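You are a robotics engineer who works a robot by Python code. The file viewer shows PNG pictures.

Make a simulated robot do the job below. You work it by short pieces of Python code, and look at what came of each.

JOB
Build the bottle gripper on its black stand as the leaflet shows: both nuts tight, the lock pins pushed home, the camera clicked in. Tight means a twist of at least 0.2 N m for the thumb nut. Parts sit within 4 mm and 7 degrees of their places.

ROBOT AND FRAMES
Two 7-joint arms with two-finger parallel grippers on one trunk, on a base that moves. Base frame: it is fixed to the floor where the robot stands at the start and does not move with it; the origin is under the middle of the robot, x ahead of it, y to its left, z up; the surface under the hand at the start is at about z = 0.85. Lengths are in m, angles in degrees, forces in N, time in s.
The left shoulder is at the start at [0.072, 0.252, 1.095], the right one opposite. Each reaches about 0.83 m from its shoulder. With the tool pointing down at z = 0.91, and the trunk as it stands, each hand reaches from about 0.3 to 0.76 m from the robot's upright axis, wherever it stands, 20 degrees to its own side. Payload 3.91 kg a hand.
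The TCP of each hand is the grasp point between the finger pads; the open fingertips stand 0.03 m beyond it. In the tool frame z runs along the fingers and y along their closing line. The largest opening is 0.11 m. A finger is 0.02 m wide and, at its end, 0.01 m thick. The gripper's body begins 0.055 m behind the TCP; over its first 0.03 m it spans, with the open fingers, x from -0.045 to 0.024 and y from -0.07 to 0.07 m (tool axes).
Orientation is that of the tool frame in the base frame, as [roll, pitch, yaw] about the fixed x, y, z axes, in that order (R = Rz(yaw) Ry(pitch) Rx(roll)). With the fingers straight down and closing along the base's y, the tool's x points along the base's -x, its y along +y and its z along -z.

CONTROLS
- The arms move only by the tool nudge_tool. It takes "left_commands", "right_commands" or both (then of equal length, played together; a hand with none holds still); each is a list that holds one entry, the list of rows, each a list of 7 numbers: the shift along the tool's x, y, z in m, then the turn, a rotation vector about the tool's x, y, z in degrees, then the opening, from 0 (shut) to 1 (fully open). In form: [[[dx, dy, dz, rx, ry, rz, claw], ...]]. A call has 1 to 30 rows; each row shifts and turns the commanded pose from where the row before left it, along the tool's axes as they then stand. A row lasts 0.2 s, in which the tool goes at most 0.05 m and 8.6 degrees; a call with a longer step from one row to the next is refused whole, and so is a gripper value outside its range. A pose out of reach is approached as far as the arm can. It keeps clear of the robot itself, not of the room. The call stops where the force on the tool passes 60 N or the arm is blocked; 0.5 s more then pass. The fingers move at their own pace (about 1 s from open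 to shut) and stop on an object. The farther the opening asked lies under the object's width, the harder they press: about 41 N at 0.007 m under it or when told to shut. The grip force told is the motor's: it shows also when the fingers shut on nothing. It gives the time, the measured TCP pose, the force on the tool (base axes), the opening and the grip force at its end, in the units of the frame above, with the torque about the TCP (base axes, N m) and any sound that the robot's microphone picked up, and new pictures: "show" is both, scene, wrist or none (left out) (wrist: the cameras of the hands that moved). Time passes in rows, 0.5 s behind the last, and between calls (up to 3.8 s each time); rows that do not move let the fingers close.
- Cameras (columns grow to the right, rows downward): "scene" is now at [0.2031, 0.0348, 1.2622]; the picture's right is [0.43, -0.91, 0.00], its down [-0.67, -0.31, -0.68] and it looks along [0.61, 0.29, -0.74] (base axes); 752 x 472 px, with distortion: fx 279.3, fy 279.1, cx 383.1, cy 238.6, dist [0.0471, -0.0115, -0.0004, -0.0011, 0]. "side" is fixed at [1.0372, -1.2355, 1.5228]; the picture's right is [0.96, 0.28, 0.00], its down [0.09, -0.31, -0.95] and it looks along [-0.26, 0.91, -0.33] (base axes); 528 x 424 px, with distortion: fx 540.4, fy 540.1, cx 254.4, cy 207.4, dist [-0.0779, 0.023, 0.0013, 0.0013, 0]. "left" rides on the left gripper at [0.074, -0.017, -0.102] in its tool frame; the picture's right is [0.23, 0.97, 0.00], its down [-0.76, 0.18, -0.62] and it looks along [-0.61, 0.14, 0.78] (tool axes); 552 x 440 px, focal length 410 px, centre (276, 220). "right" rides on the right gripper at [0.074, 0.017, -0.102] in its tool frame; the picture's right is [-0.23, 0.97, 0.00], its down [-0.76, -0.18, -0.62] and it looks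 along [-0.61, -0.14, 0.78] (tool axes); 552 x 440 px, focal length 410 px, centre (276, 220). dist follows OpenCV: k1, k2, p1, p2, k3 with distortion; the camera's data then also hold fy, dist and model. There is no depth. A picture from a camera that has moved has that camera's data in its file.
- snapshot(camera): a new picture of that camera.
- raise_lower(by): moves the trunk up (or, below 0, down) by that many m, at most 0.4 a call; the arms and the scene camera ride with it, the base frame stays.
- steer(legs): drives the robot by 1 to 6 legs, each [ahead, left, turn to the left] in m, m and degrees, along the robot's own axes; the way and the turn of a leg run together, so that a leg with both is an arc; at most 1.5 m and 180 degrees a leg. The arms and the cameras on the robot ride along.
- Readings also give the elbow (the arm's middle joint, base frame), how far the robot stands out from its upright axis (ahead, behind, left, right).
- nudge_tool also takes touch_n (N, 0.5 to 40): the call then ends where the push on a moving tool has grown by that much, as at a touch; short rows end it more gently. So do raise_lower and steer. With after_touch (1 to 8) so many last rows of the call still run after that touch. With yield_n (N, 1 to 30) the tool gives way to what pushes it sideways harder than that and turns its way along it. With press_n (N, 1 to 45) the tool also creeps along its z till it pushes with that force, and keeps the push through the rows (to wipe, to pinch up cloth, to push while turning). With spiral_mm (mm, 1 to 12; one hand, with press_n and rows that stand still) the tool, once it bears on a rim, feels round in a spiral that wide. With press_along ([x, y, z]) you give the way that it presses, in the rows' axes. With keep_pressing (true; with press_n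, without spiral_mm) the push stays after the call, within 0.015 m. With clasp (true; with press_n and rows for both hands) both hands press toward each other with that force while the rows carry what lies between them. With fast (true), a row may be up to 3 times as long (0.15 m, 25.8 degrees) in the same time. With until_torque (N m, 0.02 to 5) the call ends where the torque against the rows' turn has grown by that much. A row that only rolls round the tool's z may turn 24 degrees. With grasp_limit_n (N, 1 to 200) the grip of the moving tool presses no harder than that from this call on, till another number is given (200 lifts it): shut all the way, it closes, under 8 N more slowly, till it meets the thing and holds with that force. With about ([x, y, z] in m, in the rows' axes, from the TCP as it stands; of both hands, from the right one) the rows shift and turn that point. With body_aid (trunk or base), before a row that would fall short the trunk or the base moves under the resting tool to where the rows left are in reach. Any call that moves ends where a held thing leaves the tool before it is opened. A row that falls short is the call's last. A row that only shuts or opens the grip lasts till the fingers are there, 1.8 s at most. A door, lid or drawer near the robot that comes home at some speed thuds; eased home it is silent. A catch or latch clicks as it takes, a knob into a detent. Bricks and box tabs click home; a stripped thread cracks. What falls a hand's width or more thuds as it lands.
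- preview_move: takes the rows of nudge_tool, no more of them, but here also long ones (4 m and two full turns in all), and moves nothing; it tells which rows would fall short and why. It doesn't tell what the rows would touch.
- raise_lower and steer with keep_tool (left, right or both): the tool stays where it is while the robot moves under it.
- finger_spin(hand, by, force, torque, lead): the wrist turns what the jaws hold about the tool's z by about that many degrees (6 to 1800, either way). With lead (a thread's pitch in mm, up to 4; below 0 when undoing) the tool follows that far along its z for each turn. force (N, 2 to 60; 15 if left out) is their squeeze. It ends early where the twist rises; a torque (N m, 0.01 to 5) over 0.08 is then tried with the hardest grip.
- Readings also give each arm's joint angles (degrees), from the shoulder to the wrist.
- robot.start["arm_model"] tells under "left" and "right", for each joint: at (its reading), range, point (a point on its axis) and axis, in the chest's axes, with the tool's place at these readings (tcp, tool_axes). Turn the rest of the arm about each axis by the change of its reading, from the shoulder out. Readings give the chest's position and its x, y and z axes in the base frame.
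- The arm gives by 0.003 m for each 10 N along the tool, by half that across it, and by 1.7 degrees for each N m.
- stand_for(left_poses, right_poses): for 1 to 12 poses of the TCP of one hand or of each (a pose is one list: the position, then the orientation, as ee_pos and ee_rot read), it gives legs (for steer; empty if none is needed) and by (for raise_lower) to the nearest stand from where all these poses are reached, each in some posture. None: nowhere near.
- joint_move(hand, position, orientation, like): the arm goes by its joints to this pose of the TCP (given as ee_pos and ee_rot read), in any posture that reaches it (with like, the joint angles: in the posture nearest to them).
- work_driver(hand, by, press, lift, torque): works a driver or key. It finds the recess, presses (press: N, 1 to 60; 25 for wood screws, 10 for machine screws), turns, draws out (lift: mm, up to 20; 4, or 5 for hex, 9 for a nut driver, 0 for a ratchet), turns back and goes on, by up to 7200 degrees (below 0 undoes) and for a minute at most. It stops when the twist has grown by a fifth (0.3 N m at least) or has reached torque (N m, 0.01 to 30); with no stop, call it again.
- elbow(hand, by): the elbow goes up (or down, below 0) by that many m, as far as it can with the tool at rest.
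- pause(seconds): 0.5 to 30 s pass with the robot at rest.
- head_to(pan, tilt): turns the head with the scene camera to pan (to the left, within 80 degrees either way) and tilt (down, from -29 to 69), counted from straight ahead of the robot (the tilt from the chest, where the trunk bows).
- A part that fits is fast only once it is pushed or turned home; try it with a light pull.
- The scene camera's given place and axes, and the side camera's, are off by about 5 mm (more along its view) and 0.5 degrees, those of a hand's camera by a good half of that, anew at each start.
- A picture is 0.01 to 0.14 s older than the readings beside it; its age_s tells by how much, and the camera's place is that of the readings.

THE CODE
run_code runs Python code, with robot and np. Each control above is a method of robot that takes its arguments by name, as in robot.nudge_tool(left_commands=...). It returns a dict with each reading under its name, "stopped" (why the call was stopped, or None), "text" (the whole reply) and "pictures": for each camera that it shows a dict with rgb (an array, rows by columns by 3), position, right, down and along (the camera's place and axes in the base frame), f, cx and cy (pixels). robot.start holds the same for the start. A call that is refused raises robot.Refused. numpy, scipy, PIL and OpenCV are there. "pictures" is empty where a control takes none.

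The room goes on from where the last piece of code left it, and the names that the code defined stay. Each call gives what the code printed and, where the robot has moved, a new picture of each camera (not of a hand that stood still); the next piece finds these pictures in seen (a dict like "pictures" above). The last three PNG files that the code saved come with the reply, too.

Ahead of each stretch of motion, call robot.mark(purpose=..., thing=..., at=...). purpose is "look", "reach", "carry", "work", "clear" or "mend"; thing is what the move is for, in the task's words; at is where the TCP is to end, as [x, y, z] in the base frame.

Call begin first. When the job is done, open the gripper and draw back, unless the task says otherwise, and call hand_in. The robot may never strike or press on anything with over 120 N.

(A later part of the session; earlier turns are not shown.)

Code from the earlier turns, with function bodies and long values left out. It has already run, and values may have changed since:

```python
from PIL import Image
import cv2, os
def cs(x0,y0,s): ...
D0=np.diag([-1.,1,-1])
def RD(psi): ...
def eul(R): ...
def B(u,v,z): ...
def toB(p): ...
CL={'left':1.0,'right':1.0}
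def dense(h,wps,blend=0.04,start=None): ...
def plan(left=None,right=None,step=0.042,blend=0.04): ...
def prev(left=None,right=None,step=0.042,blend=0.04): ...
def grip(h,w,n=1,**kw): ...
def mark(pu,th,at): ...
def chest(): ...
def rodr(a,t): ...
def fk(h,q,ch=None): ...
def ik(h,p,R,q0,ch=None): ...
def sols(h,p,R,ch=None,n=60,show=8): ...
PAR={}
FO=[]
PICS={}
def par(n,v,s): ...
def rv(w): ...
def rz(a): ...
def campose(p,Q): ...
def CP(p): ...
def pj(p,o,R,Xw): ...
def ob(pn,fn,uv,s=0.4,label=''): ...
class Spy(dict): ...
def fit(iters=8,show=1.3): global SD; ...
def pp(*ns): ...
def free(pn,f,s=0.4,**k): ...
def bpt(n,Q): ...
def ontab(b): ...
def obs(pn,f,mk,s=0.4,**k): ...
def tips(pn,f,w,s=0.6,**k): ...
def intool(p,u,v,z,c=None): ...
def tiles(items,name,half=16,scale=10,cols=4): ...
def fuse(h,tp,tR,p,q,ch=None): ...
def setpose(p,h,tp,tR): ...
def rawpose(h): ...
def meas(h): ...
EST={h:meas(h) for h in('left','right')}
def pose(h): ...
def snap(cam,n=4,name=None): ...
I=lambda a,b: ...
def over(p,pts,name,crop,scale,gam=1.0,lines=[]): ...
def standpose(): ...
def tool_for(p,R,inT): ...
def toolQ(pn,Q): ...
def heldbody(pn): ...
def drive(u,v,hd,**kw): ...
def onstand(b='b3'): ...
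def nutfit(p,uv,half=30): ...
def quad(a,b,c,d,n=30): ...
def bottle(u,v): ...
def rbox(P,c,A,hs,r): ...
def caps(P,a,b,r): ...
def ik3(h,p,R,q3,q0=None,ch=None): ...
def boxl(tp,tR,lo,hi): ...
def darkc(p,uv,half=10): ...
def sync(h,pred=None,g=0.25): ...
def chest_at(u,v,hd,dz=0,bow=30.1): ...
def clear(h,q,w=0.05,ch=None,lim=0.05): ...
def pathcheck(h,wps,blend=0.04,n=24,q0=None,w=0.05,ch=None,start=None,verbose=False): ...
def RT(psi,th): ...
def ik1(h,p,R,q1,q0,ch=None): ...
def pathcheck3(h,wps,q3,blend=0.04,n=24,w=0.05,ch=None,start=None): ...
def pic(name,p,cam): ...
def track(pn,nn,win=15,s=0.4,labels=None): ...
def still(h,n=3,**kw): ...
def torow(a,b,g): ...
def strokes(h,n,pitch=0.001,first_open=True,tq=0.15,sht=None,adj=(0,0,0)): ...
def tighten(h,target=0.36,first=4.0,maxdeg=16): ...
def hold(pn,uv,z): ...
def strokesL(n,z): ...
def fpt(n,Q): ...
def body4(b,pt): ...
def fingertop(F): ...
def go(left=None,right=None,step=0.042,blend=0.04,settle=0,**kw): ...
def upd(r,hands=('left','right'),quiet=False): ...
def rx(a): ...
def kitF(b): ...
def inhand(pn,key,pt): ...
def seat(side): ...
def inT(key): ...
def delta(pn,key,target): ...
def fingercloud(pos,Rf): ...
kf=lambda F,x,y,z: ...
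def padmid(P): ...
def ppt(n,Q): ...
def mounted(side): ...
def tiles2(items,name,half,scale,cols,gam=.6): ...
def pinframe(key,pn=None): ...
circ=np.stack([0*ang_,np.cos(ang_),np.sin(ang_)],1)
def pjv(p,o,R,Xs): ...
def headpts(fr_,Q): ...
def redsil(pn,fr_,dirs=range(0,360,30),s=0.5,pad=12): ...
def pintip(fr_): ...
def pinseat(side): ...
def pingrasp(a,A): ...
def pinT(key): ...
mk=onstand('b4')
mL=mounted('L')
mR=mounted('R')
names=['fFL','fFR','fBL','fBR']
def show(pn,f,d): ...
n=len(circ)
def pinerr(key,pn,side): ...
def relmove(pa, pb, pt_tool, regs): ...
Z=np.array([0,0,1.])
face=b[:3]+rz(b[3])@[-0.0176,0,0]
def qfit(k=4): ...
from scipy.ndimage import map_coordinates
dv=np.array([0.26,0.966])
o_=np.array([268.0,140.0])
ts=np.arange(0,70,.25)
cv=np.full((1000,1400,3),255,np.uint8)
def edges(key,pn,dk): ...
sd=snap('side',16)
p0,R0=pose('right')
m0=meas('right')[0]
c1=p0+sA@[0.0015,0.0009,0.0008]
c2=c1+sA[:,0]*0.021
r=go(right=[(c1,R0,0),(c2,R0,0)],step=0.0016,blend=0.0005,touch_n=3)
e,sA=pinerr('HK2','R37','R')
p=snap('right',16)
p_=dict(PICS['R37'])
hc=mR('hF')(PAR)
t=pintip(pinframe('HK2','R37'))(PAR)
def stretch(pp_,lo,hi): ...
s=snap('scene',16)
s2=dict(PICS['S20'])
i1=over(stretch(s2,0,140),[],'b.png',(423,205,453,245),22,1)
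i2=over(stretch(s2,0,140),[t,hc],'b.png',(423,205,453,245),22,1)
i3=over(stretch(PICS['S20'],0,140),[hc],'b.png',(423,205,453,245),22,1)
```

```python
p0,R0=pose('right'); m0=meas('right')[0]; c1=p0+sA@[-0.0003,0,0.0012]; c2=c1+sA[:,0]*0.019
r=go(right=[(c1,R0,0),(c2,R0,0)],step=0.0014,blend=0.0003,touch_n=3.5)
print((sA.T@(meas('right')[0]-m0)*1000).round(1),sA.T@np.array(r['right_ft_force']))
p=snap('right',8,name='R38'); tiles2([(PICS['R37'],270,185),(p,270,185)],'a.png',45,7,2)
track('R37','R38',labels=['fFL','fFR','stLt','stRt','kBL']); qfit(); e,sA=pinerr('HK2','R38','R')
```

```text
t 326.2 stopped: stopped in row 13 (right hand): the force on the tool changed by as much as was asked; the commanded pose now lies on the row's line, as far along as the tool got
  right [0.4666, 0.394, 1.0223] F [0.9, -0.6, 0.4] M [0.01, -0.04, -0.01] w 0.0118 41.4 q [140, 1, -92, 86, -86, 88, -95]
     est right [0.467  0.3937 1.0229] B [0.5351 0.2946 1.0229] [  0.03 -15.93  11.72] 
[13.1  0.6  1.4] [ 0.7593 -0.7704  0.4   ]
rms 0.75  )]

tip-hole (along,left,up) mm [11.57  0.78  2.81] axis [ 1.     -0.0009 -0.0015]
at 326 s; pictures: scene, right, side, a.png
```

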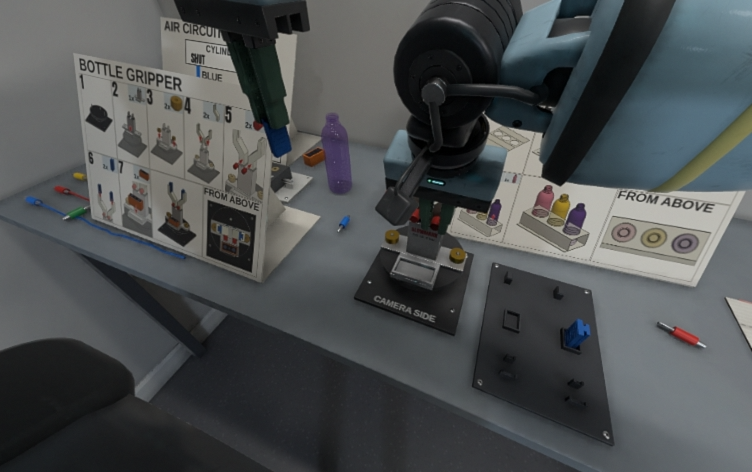

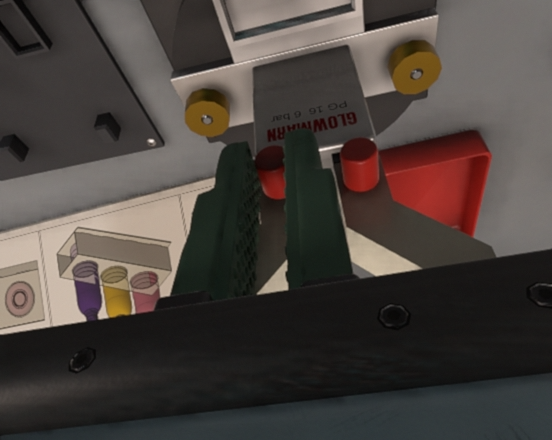

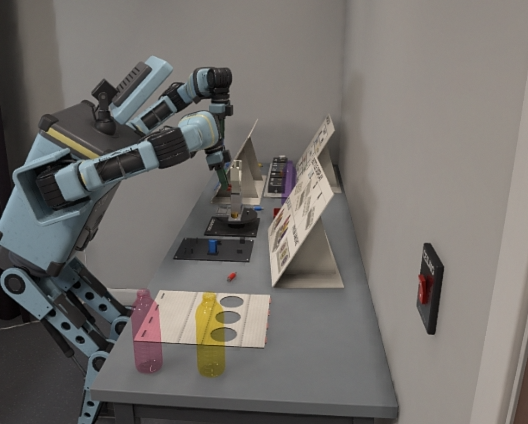

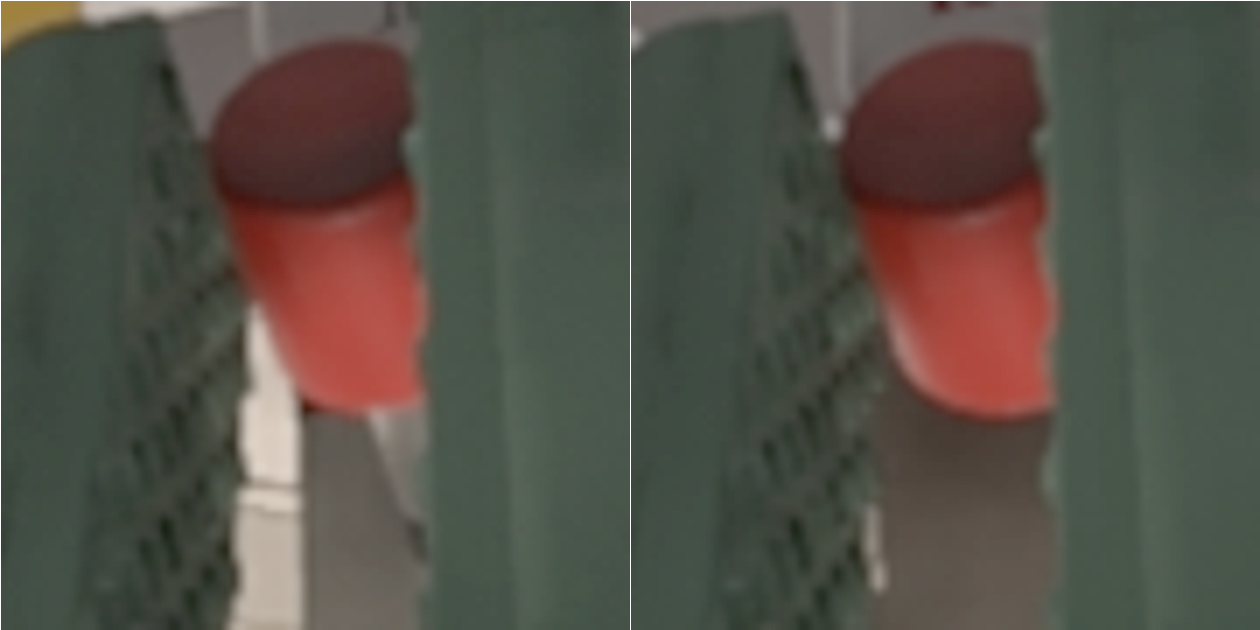

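```python
p0,R0=pose('right'); 
r=go(right=[(p0+sA@[0.0065,-0.0003,-0.0002],R0,0)],step=0.0015,touch_n=9,settle=3)
print((sA.T@(meas('right')[0]-m0)*1000).round(1),sA.T@np.array(r.get('right_mean force',r['right_ft_force'])),sA.T@np.array(r['right_moment']))
p=snap('right',8,name='R39'); tiles2([(PICS['R38'],310,175),(p,310,175)],'a.png',80,5,2)
track('R38','R39',labels=['fFL','fFR','stLt','stRt','kBL']); qfit(); e,sA=pinerr('HK2','R39','R')
```

```text
t 328.4 stopped: None
   right_mean force : [-2.42, -1.33, 0.01]
  right [0.4709, 0.3936, 1.0235] F [-0.6, -1.2, -0.5] M [-0.04, 0.07, 0.03] w 0.0118 40.8 q [139, 1, -92, 85, -86, 88, -96]
     est right [0.4732 0.3947 1.0228] B [0.5414 0.2943 1.0228] [  0.03 -15.9   11.72] ('meas-pred mm', array([-1.7, -0.6,  0.9]))
[17.8  0.1  2.1] [-2.6397 -0.8107  0.01  ] [-0.0249  0.0767  0.03  ]
rms 0.75  ]

tip-hole (along,left,up) mm [16.77  0.67  3.06] axis [ 1.     -0.     -0.0058]
at 328 s; pictures: scene, right, side, a.png
```

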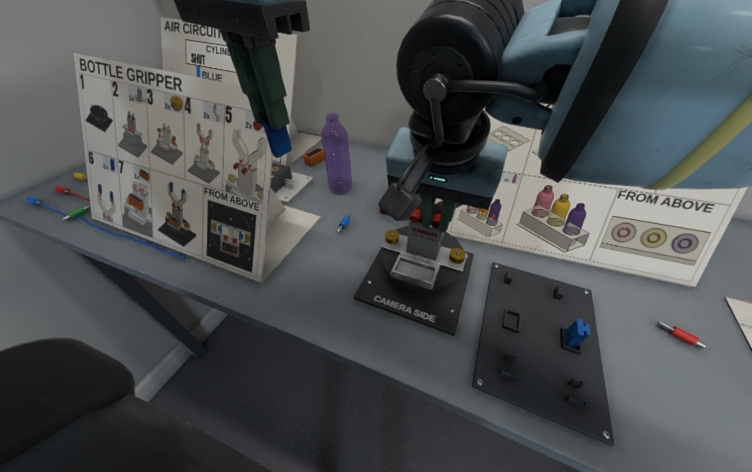

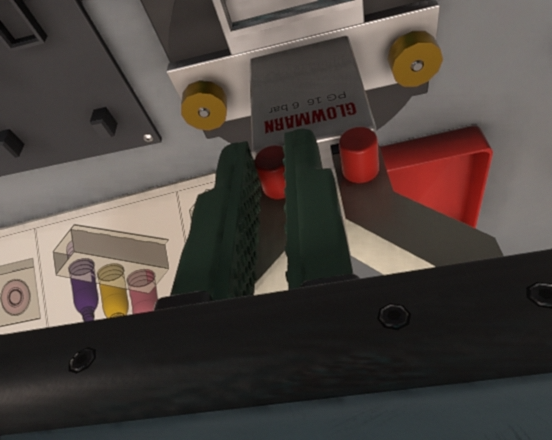

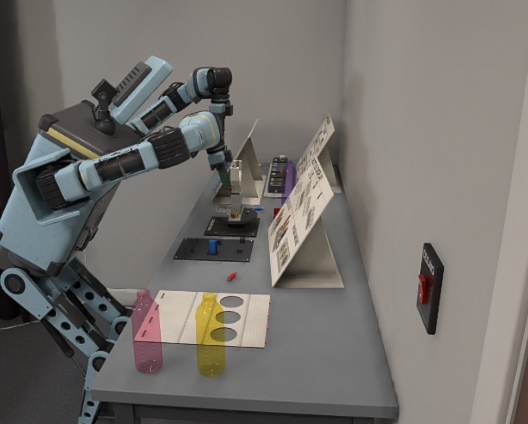

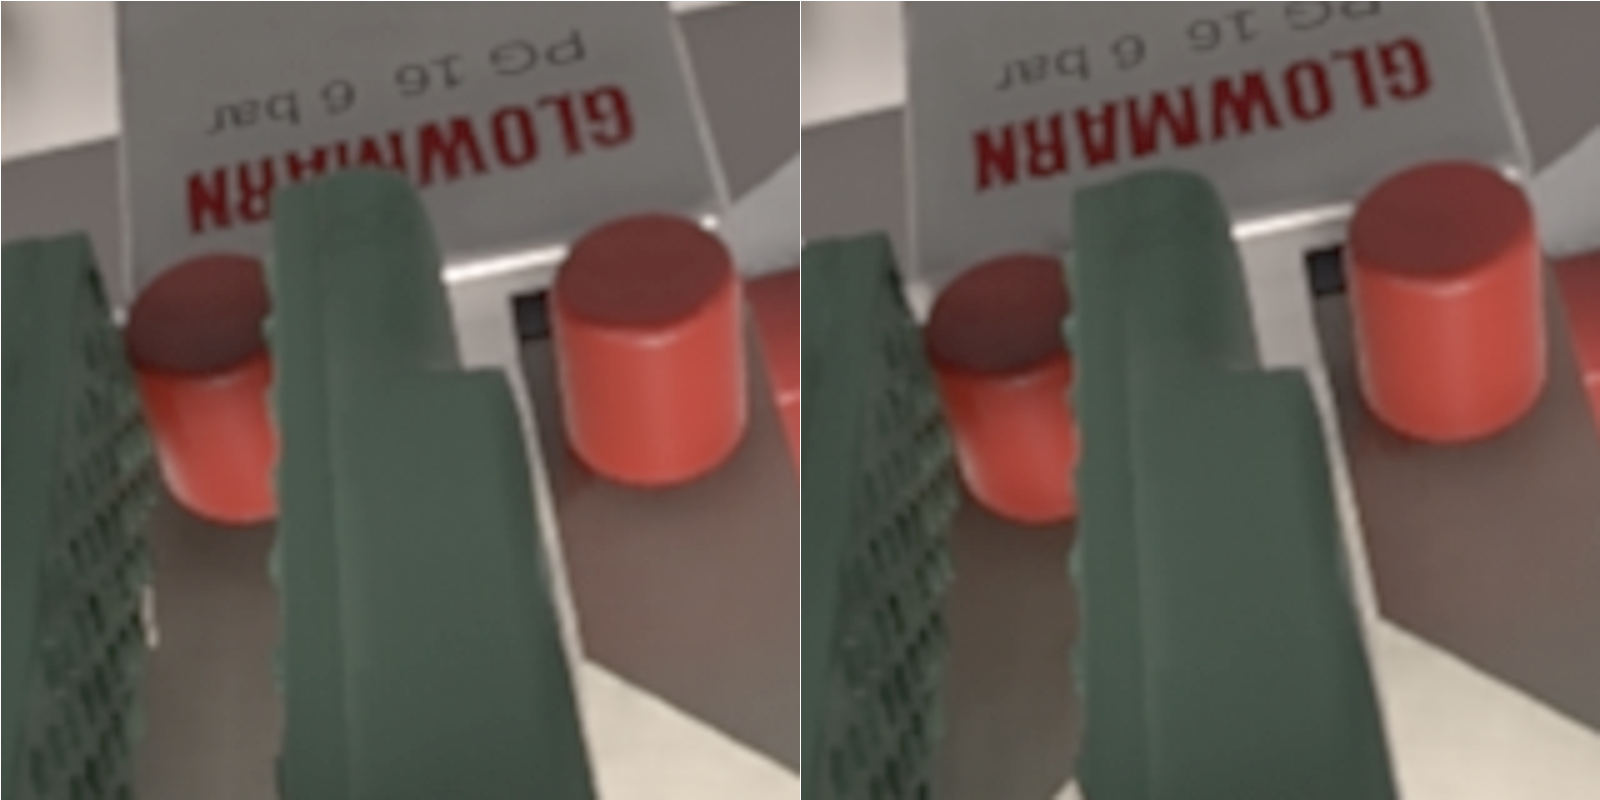

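```python
pD,R0=pose('right')
regs2=[((258,85,358,124),(face,sA[:,0])),((190,100,215,125),(PAR['stRt'],Z)),((405,52,430,77),(PAR['stLt'],Z)),((138,128,160,148),(PAR['kBL'],Z)),((395,120,500,235),(np.array([0,0,0.865]),Z)),((0,100,125,165),(np.array([0,0,0.86]),Z))]
r=go(right=[(pD+sA@[0.0048,-0.0004,0],R0,0)],step=0.003,settle=2); print(sA.T@np.array(r['right_mean force']))
EST['right']=(pD+sA@[0.0048,-0.0004,0],R0)
snap('right',4,name='R40'); relmove('R39','R40',PAR['HK2'][:3],regs2)
r=go(right=[(pD+sA@[-0.0022,-0.0002,0],R0,0)],step=0.002,settle=4); print(sA.T@np.array(r['right_mean force']))
EST['right']=(pD+sA@[-0.0022,-0.0002,0],R0)
p=snap('right',4,name='R41'); relmove('R39','R41',PAR['HK2'][:3],regs2)
tiles2([(PICS[k],270,175) for k in('R39','R40','R41')],'a.png',40,6,3)
```

```text
t 329.3 stopped: None
   right_mean force : [-10.57, -3.89, -0.09]
  right [0.4713, 0.3936, 1.0237] F [-11.2, -2.7, -0.9] M [-0.13, 0.3, -0.01] w 0.0118 40.6 q [139, 0, -92, 84, -86, 88, -97]
     est right [0.4775 0.3951 1.0229] B [0.5456 0.2939 1.0229] [  0.03 -15.82  11.73] ('meas-pred mm', array([-5.3, -1.7,  0.7]))
[-11.1399  -1.6615  -0.09  ]
R39 R40 mm [ 0.14 -0.13 -0.04] deg [-0.06  0.53  0.12] med res 0.06 53
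t 331.4 stopped: None
   right_mean force : [-0.18, 0.08, 0.18]
  right [0.4703, 0.3927, 1.023] F [-0.1, -0.3, 0.5] M [0.0, 0.02, -0.06] w 0.0118 41.1 q [139, 1, -92, 86, -87, 88, -96]
     est right [0.471  0.3937 1.0229] B [0.539  0.2938 1.0229] [  0.05 -15.9   11.71] ('meas-pred mm', array([-0.4, -1.3,  0.1]))
[-0.16    0.1149  0.18  ]
R39 R41 mm [-1.09 -0.42 -0.06] deg [ 0.02 -0.14 -0.05] med res 0.06 53
at 331 s; pictures: scene, side, a.png
```

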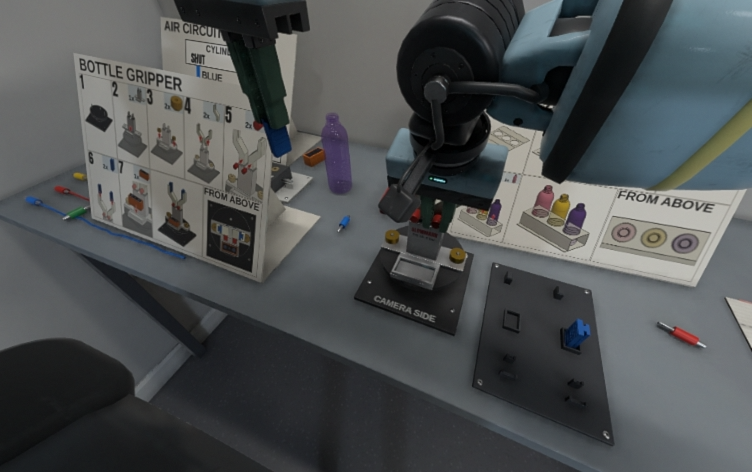

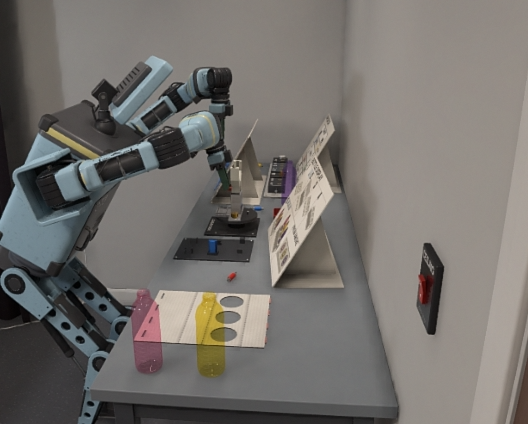

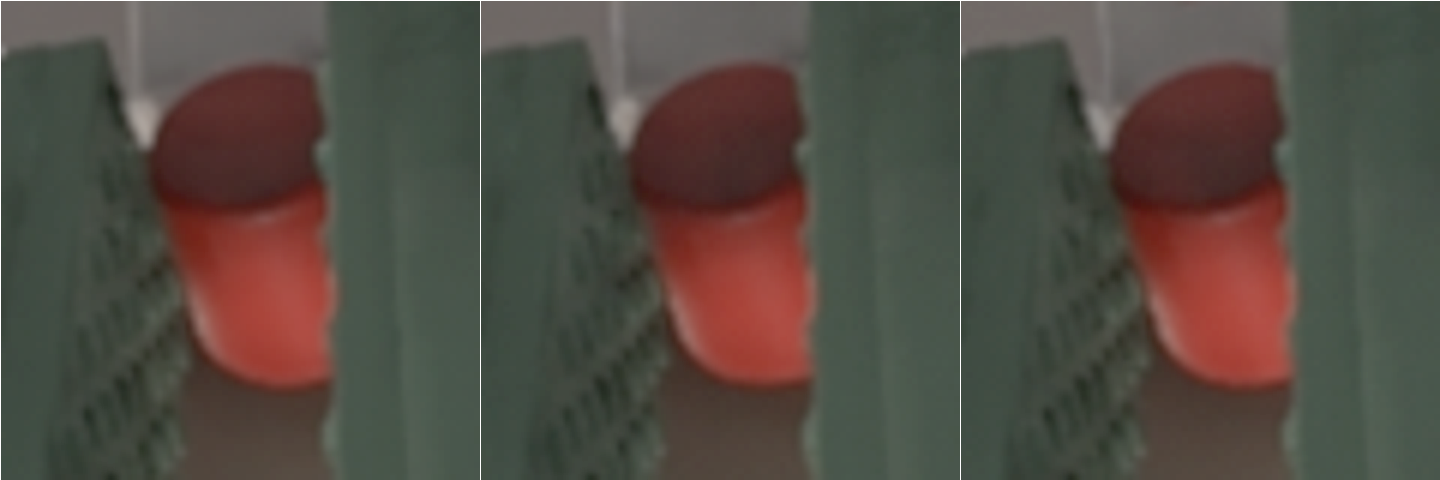

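```python
r=go(right=[(pD+sA@[0.0008,-0.0002,0],R0,0)],step=0.002,settle=2); print(sA.T@np.array(r['right_mean force']))
mark('clear','lock pin (right finger)',pD-sA[:,0]*0.03)
grip('right',0.0185)
r=go(right=[(pD-sA[:,0]*0.03+[0,0,0.006],R0,0.0185)],step=0.02)
snap('right',4,name='R42'); track('R36','R42',labels=['fFL','fFR','stLt','stRt','kBL']); qfit(3)
L_=[]
for sd_ in 'LR':
    sa,sA=pinseat(sd_); hp=headpts(lambda Q:(sa,sA),{'KM':[0.007,0.016,0.018]}); L_+=[hp[:n],hp[n:]]
over(PICS['R42'],[],'a.png',(235,150,405,250),8,0.7,lines=L_)
pp('P2','ML_','MR_'); print([ (o[0],o[4]) for o in FO if o[0] in('L26','L27','L25')])
```

```text
t 332.3 stopped: None
   right_mean force : [-2.23, -1.23, -0.01]
  right [0.4727, 0.3952, 1.0233] F [-2.7, -1.1, -0.3] M [-0.04, 0.09, -0.07] w 0.0118 40.7 q [139, 1, -92, 85, -86, 88, -96]
     est right [0.4737 0.3946 1.023 ] B [0.5419 0.2941 1.023 ] [  0.03 -15.84  11.71] ('meas-pred mm', array([-1.3, -0.2,  0.7]))
[-2.4334 -0.7513 -0.01  ]
t 332.9 stopped: None
   right_mean force : [-0.85, -0.61, -0.13]
  right [0.4724, 0.3952, 1.024] F [0.1, -0.5, -0.6] M [0.0, 0.03, 0.04] w 0.019 0.2 q [139, 0, -92, 85, -87, 88, -96]
t 333.7 stopped: None
  right [0.4441, 0.3878, 1.0303] F [-0.6, -0.4, 0.1] M [-0.01, 0.0, 0.02] w 0.019 0.0 q [140, 1, -91, 91, -86, 89, -91]
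     est right [0.444  0.3884 1.0288] B [0.5115 0.2939 1.0288] [  0.04 -15.92  11.7 ] ('meas-pred mm', array([ 0.4, -0.7, -0. ]))
rms 0.75  
  P2 [ 0.5061  0.1682  0.8988 10.5691] +- [0.0002 0.0002 0.0006 0.4032]
  ML_ [ 0.0001  0.0002  0.0002 -0.0044  0.003  -0.0043] +- [0.0001 0.0001 0.0002 0.0027 0.0022 0.0037]
  MR_ [ 0.0003  0.0003  0.0001  0.0033  0.0077 -0.0106] +- [0.0003 0.0002 0.0002 0.0137 0.0134 0.0163]
[('L25', 'pBI'), ('L25', 'pBO'), ('L25', 'pFI'), ('L25', 'pFO'), ('L25', 'rBI'), ('L25', 'rBO'), ('L25', 'rFI'), ('L25', 'rFO'), ('L25', 'rBOb'), ('L25', 'rBIb'), ('L25', 'sFR')]
at 334 s; pictures: scene, right, side, a.png
```

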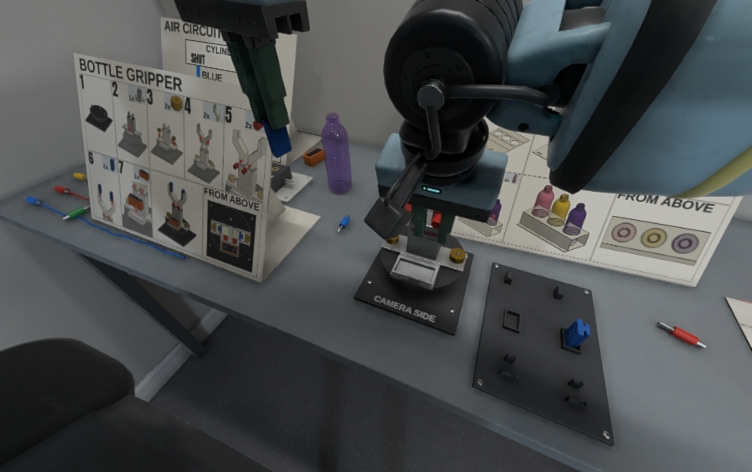

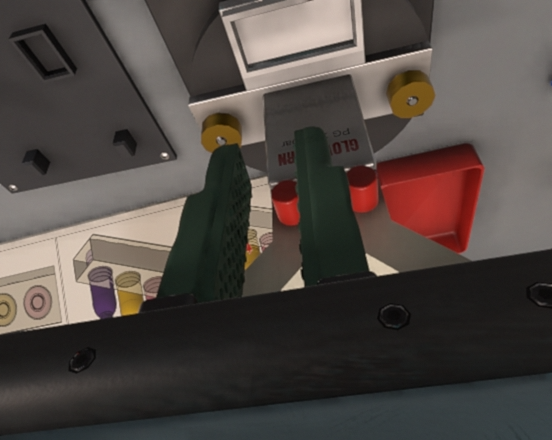

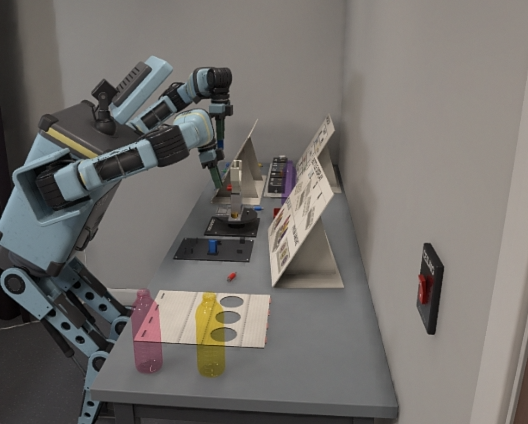

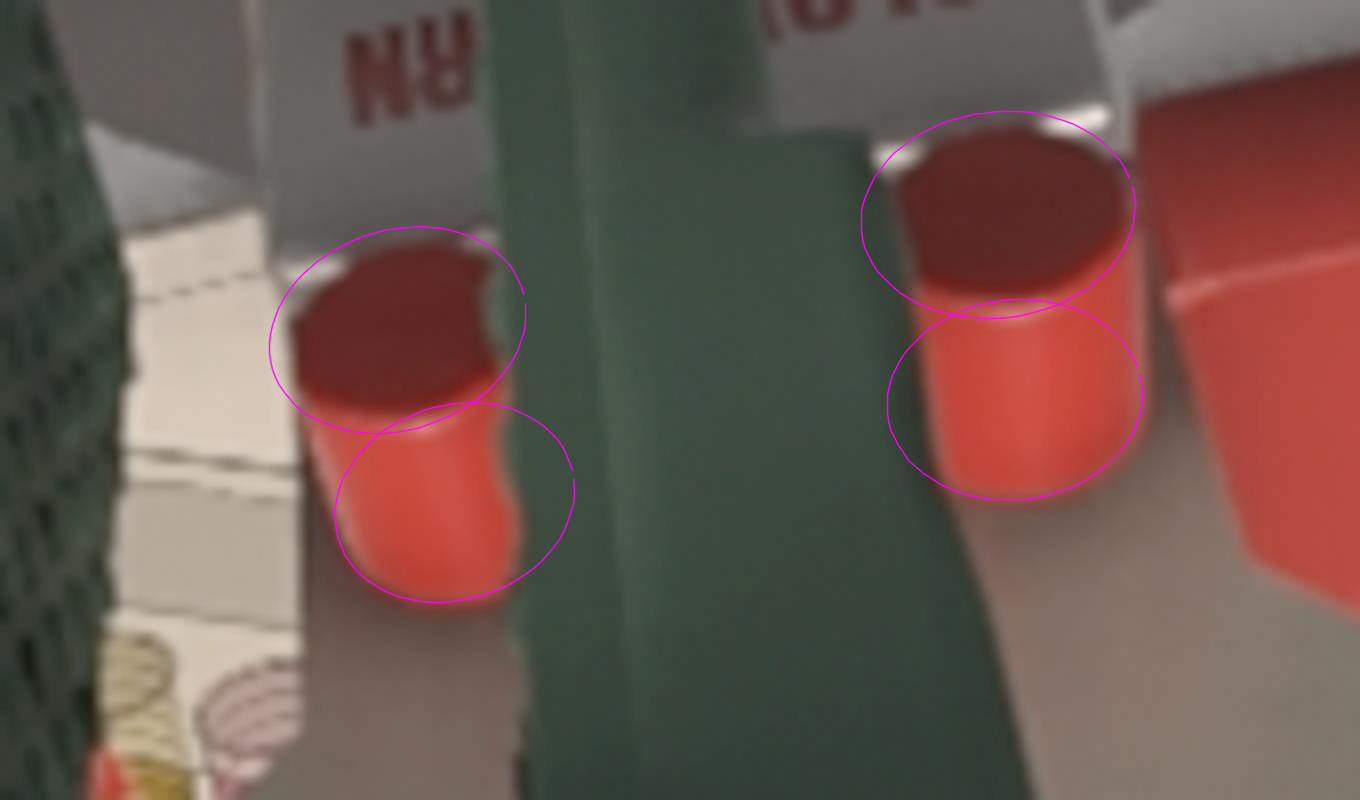

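```python
ppt180=lambda n_,Q:rz(180)@ppt(n_,Q)
p=snap('left',8,name='L29')
par('HP1',[0,0.00475,0.0222,0,0,0],np.array([.0015,.0002,.0008,.004,.012,.004]))
f=cs(215,65,8); obs('L29',f,inhand('L29','HP1',ppt180),0.5,pBI=(348,425),pBO=(492,460),rBI=(553,563),rBO=(641,583),pFO=(372,932),rFI=(467,873),pBIb=(379,86),rBIb=(543,205),rBOb=(615,220))
qfit(); pp('HP1')
def padlines(mk_):
    L_=[]
    for k in 'pr':
        for sfx in('','b'): L_.append([mk_(k+c_+sfx)(PAR) for c_ in('BI','BO','FO','FI','BI')])
    return L_
i1=over(p,[],'a.png',(235,65,315,190),8,0.5); i2=over(p,[],'a.png',(235,65,315,190),8,0.5,lines=padlines(inhand('L29','HP1',ppt180))); Image.fromarray(np.hstack([i1,i2])).save('a.png')
def padseat(side,up=0):
    a,A=mounted(side).frame(PAR); FM=PAR['FM']; return a+A@[0,(FM[8]+FM[9])/2,FM[7]]+[0,0,PAR['PH'][0]+up],rz(PAR['b4'][3])
lp,lR=tool_for(*padseat('L',0.008),inT('HP1')); print(toB(lp),eul(lR@D0))
gp=padmid('P2')+[0,0,0.0200]; gR=RD(PAR['P2'][3]); pr,Rr=pose('right'); pl_,Rl=pose('left')
wr=[(B(0.485,0.26,1.03),Rr,0.022),(B(0.49,0.13,1.01),RT(11.3,8),0.028),(gp+[0,0,0.065],gR,0.028),(gp+[0,0,0.03],gR,0.028)]
wl=[(B(0.55,0.45,1.16),RD(8),0),(lp+[0,0,0.012],lR,0),(lp,lR,0)]
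print(CL); prev(left=wl,right=wr)
P=plan(wl,wr); fl,Ll=dense('left',wl,0.04); fr,Lr=dense('right',wr,0.04)
for s_ in np.linspace(0,1,9): print(toB(fl(Ll*s_)[0]),toB(fr(Lr*s_)[0]))
```

```text
rms 0.74  ]

  HP1 [ 0.0002  0.0047  0.0229 -0.0012 -0.0007 -0.0015] +- [0.0003 0.0001 0.0006 0.0026 0.0042 0.0034]
[0.5754 0.3495 1.1481] [-0.0703  0.0404 11.6362]
{'left': 0.0, 'right': 0.16818181818181818}
preview 10 every row is in reach
[0.4986 0.4868 1.1506] [0.5115 0.2939 1.0288]
[0.5166 0.4739 1.1539] [0.491  0.2653 1.0294]
[0.534  0.4605 1.157 ] [0.4861 0.232  1.0257]
[0.5473 0.4442 1.1591] [0.4874 0.1967 1.0203]
[0.5562 0.4248 1.16  ] [0.4889 0.1615 1.0148]
[0.5618 0.4032 1.1601] [0.4957 0.1286 1.0072]
[0.5673 0.3814 1.1601] [0.5105 0.099  0.9965]
[0.5728 0.3596 1.1601] [0.5269 0.0742 0.9817]
[0.5754 0.3495 1.1481] [0.5293 0.0705 0.9491]
at 334 s; pictures: scene, side, a.png
```

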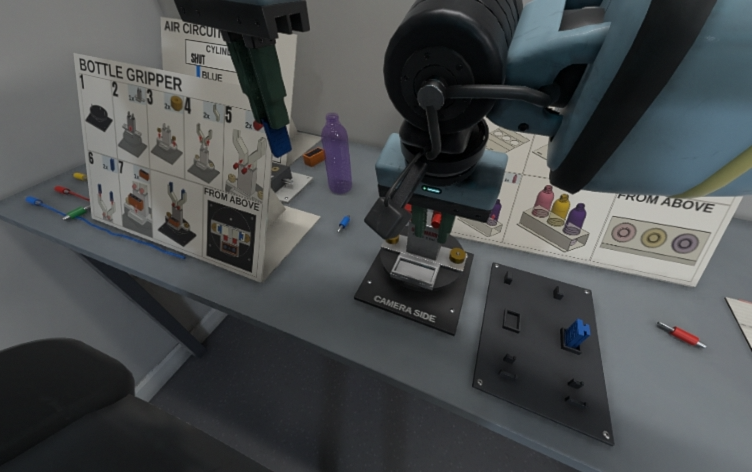

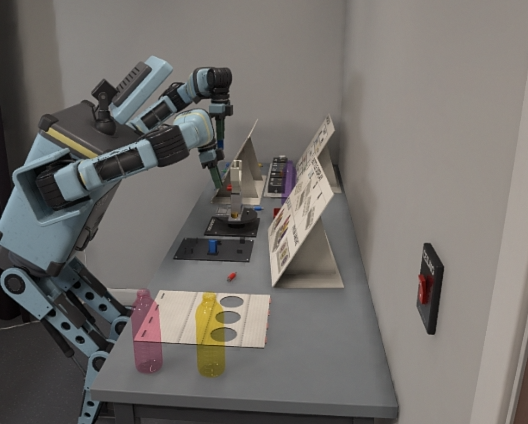

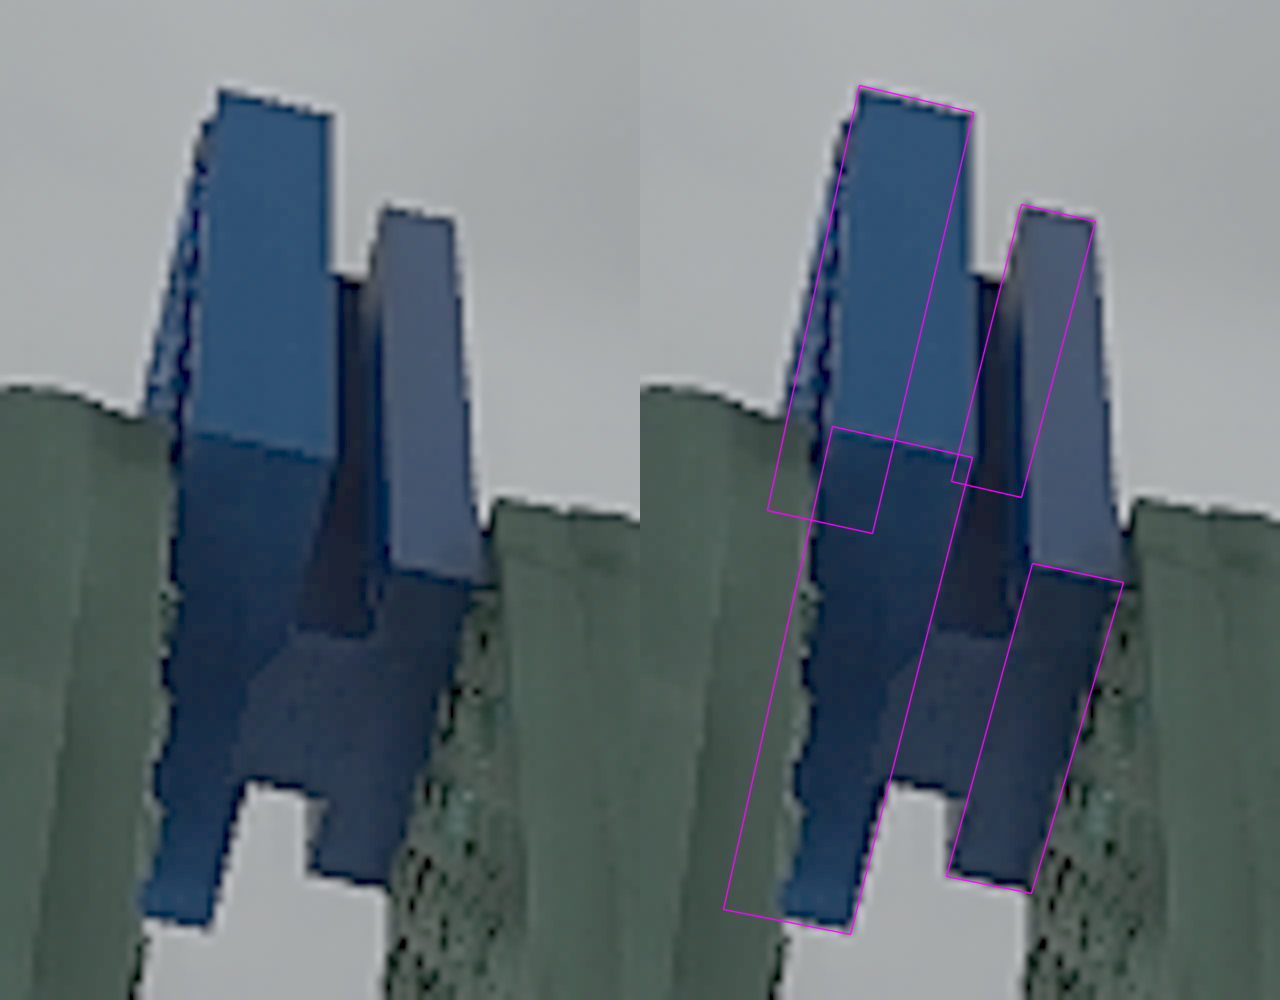

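```python
gp=padmid('P2')+[0,0,0.0222]
wr=[(B(0.485,0.26,1.03),Rr,0.022),(B(0.49,0.13,1.01),RT(11.3,8),0.028),(gp+[0,0,0.06],gR,0.028),(gp+[0,0,0.025],gR,0.028)]
mark('carry','blue pad (left finger)',lp-[0,0,0.04])
r=go(left=wl,right=wr,step=0.036,settle=1)
p=snap('left',6,name='L30'); q=snap('right',6,name='R43')
d={n_:mk(n_)(PAR) for n_ in names}; d.update({n_:PAR[n_] for n_ in ['stLt','stRt','sFL','sFR','sBL','sBR','kBL']})
fn=['tBO','tBI','tFO','tFI','sBO','sBI','sFO','sFI']
d.update({'L'+n_:mL(n_)(PAR) for n_ in fn}); d.update({'R'+n_:mR(n_)(PAR) for n_ in fn})
over(p,list(d.values()),'a.png',(60,0,340,160),6,0.7); show('L30',cs(60,0,6),d)
mP2=body4('P2',ppt); over(q,[],'b.png',(220,60,330,190),8,0.5,lines=padlines(mP2))
```

```text
t 336.4 stopped: None
  left [0.4967, 0.4561, 1.1487] F [0.2, -0.5, 0.2] M [0.03, -0.01, 0.0] w 0.0125 24.5 q [154, 24, -100, 77, 120, -101, 54]
  right [0.505, 0.1722, 0.9464] F [1.4, -0.5, -0.5] M [-0.04, 0.0, 0.02] w 0.0279 0.0 q [131, 36, -95, 107, -82, 88, -109]
     est left [0.4961 0.4555 1.1482] B [0.5757 0.3495 1.1482] [-0.07  0.06 11.61] ('meas-pred mm', array([1.4, 0.2, 0.3]))
     est right [0.5052 0.1727 0.9461] B [0.5293 0.0704 0.9461] [ 0.05  0.02 10.5 ] ('meas-pred mm', array([-0.2, -0.4, -0.6]))
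L30 {'fFL': (1561, -44), 'fFR': (403, -358), 'fBL': (1474, 279), 'fBR': (400, 11), 'stLt': (1421, 125), 'stRt': (488, -122), 'sFL': (1649, -472), 'sFR': (512, -823), 'sBL': (1397, 465), 'sBR': (475, 234), 'kBL': (95, 137), 'LtBO': (1487, 444), 'LtBI': (1313, 402), 'LtFO': (1392, 774), 'LtFI': (1232, 738), 'LsBO': (1399, 492), 'LsBI': (1336, 477), 'LsFO': (1342, 703), 'LsFI': (1283, 689), 'RtBO': (-9, 465), 'RtBI': (176, 508), 'RtFO': (-42, 77), 'RtFI': (161, 128), 'RsBO': (63, 418), 'RsBI': (131, 434), 'RsFO': (47, 174), 'RsFI': (119, 192)}
at 336 s; pictures: scene, right, left, side, a.png, b.png
```

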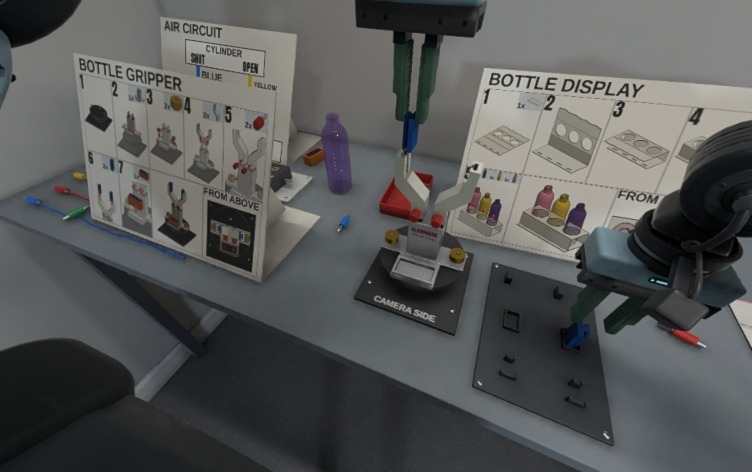

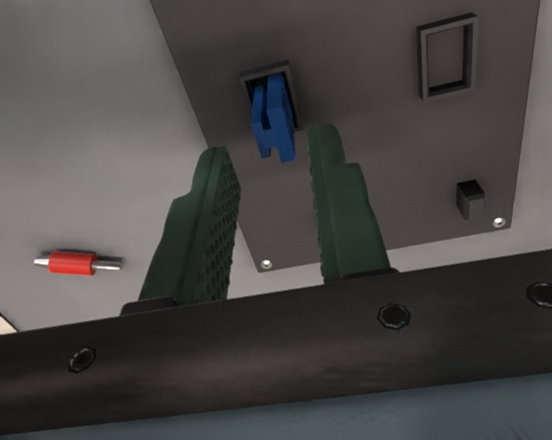

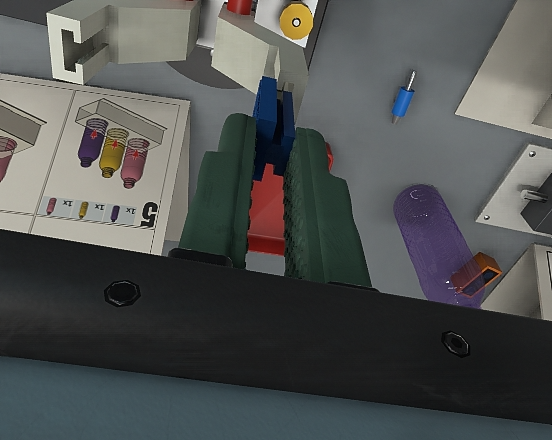

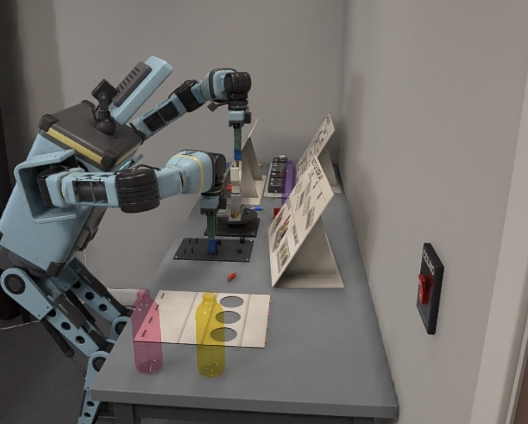

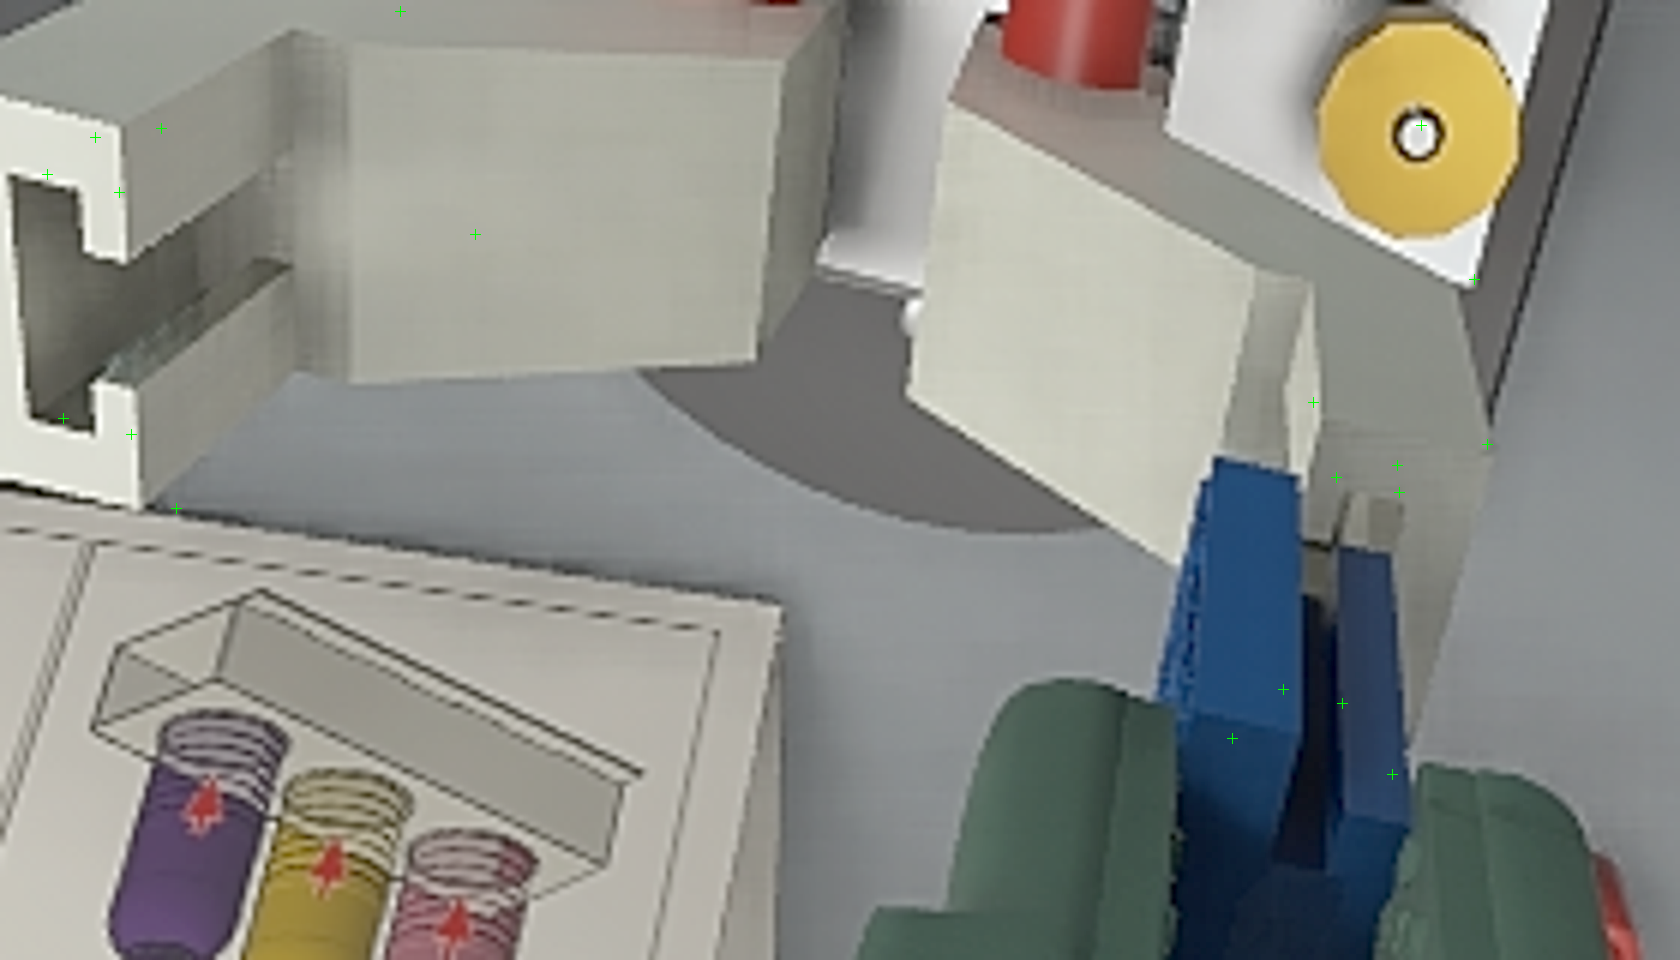

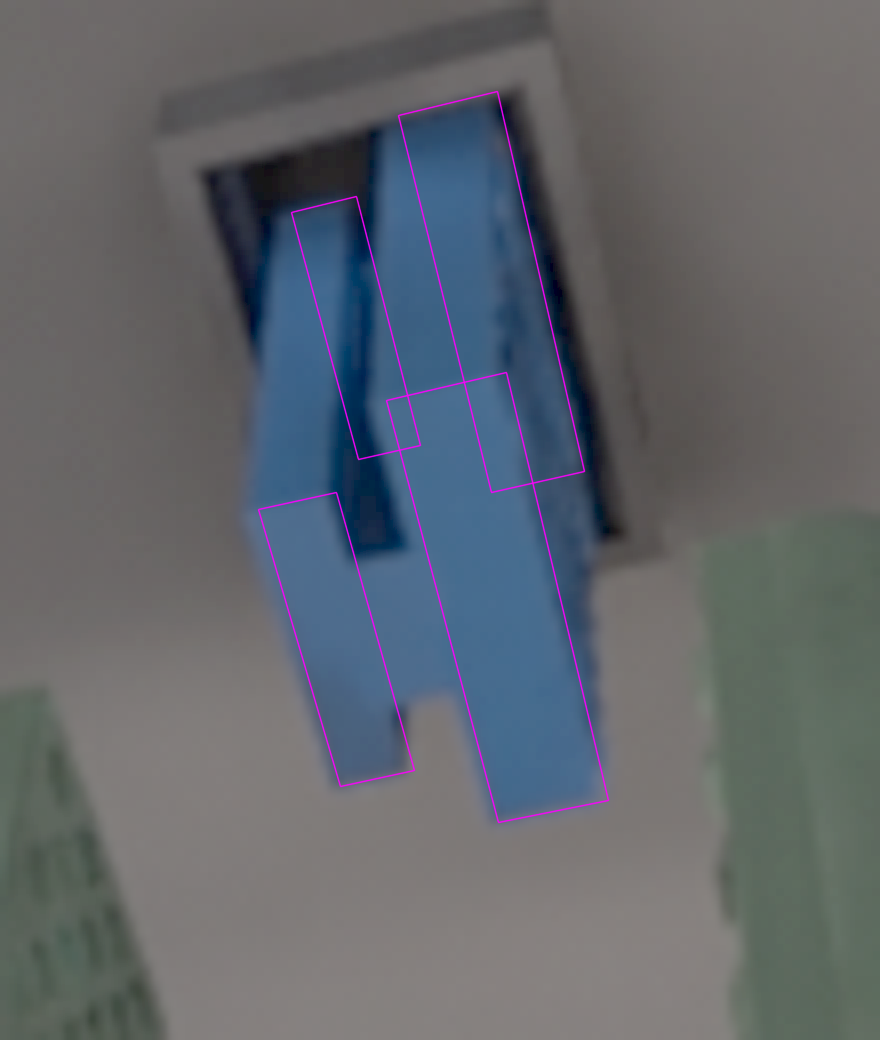

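```python
p=snap('left',16); PICS['L30']['rgb']=p['rgb']
g_=p['rgb'][55:125,265:320].astype(float).mean(2); print(np.percentile(g_,[5,25,50,75,95]))
over(stretch(PICS['L30'],85,150),[],'a.png',(250,40,320,130),12,1)
over(PICS['L30'],[],'b.png',(40,0,130,100),10,1)
s=snap('scene',16,name='S21'); over(s,[],'c.png',(385,110,495,200),12,0.8); show('S21',cs(385,110,12),d)
```

```text
[ 29.      48.3333 102.3333 108.6667 116.6667]
S21 {'fFL': (-53, 1636), 'fFR': (935, 1929), 'fBL': (45, 1460), 'fBR': (986, 1722), 'stLt': (86, 1493), 'stRt': (878, 1718), 'sFL': (-184, 2063), 'sFR': (809, 2405), 'sBL': (115, 1505), 'sBR': (976, 1755), 'kBL': (1342, 1868), 'LtBO': (133, 553), 'LtBI': (247, 576), 'LtFO': (214, 445), 'LtFI': (323, 466), 'LsBO': (195, 542), 'LsBI': (236, 550), 'LsFO': (244, 473), 'LsFI': (285, 480), 'RtBO': (1164, 627), 'RtBI': (1039, 603), 'RtFO': (1124, 753), 'RtFI': (993, 726), 'RsBO': (1105, 639), 'RsBI': (1059, 630), 'RsFO': (1078, 718), 'RsFI': (1031, 708)}
at 336 s; pictures: a.png, b.png, c.png
```

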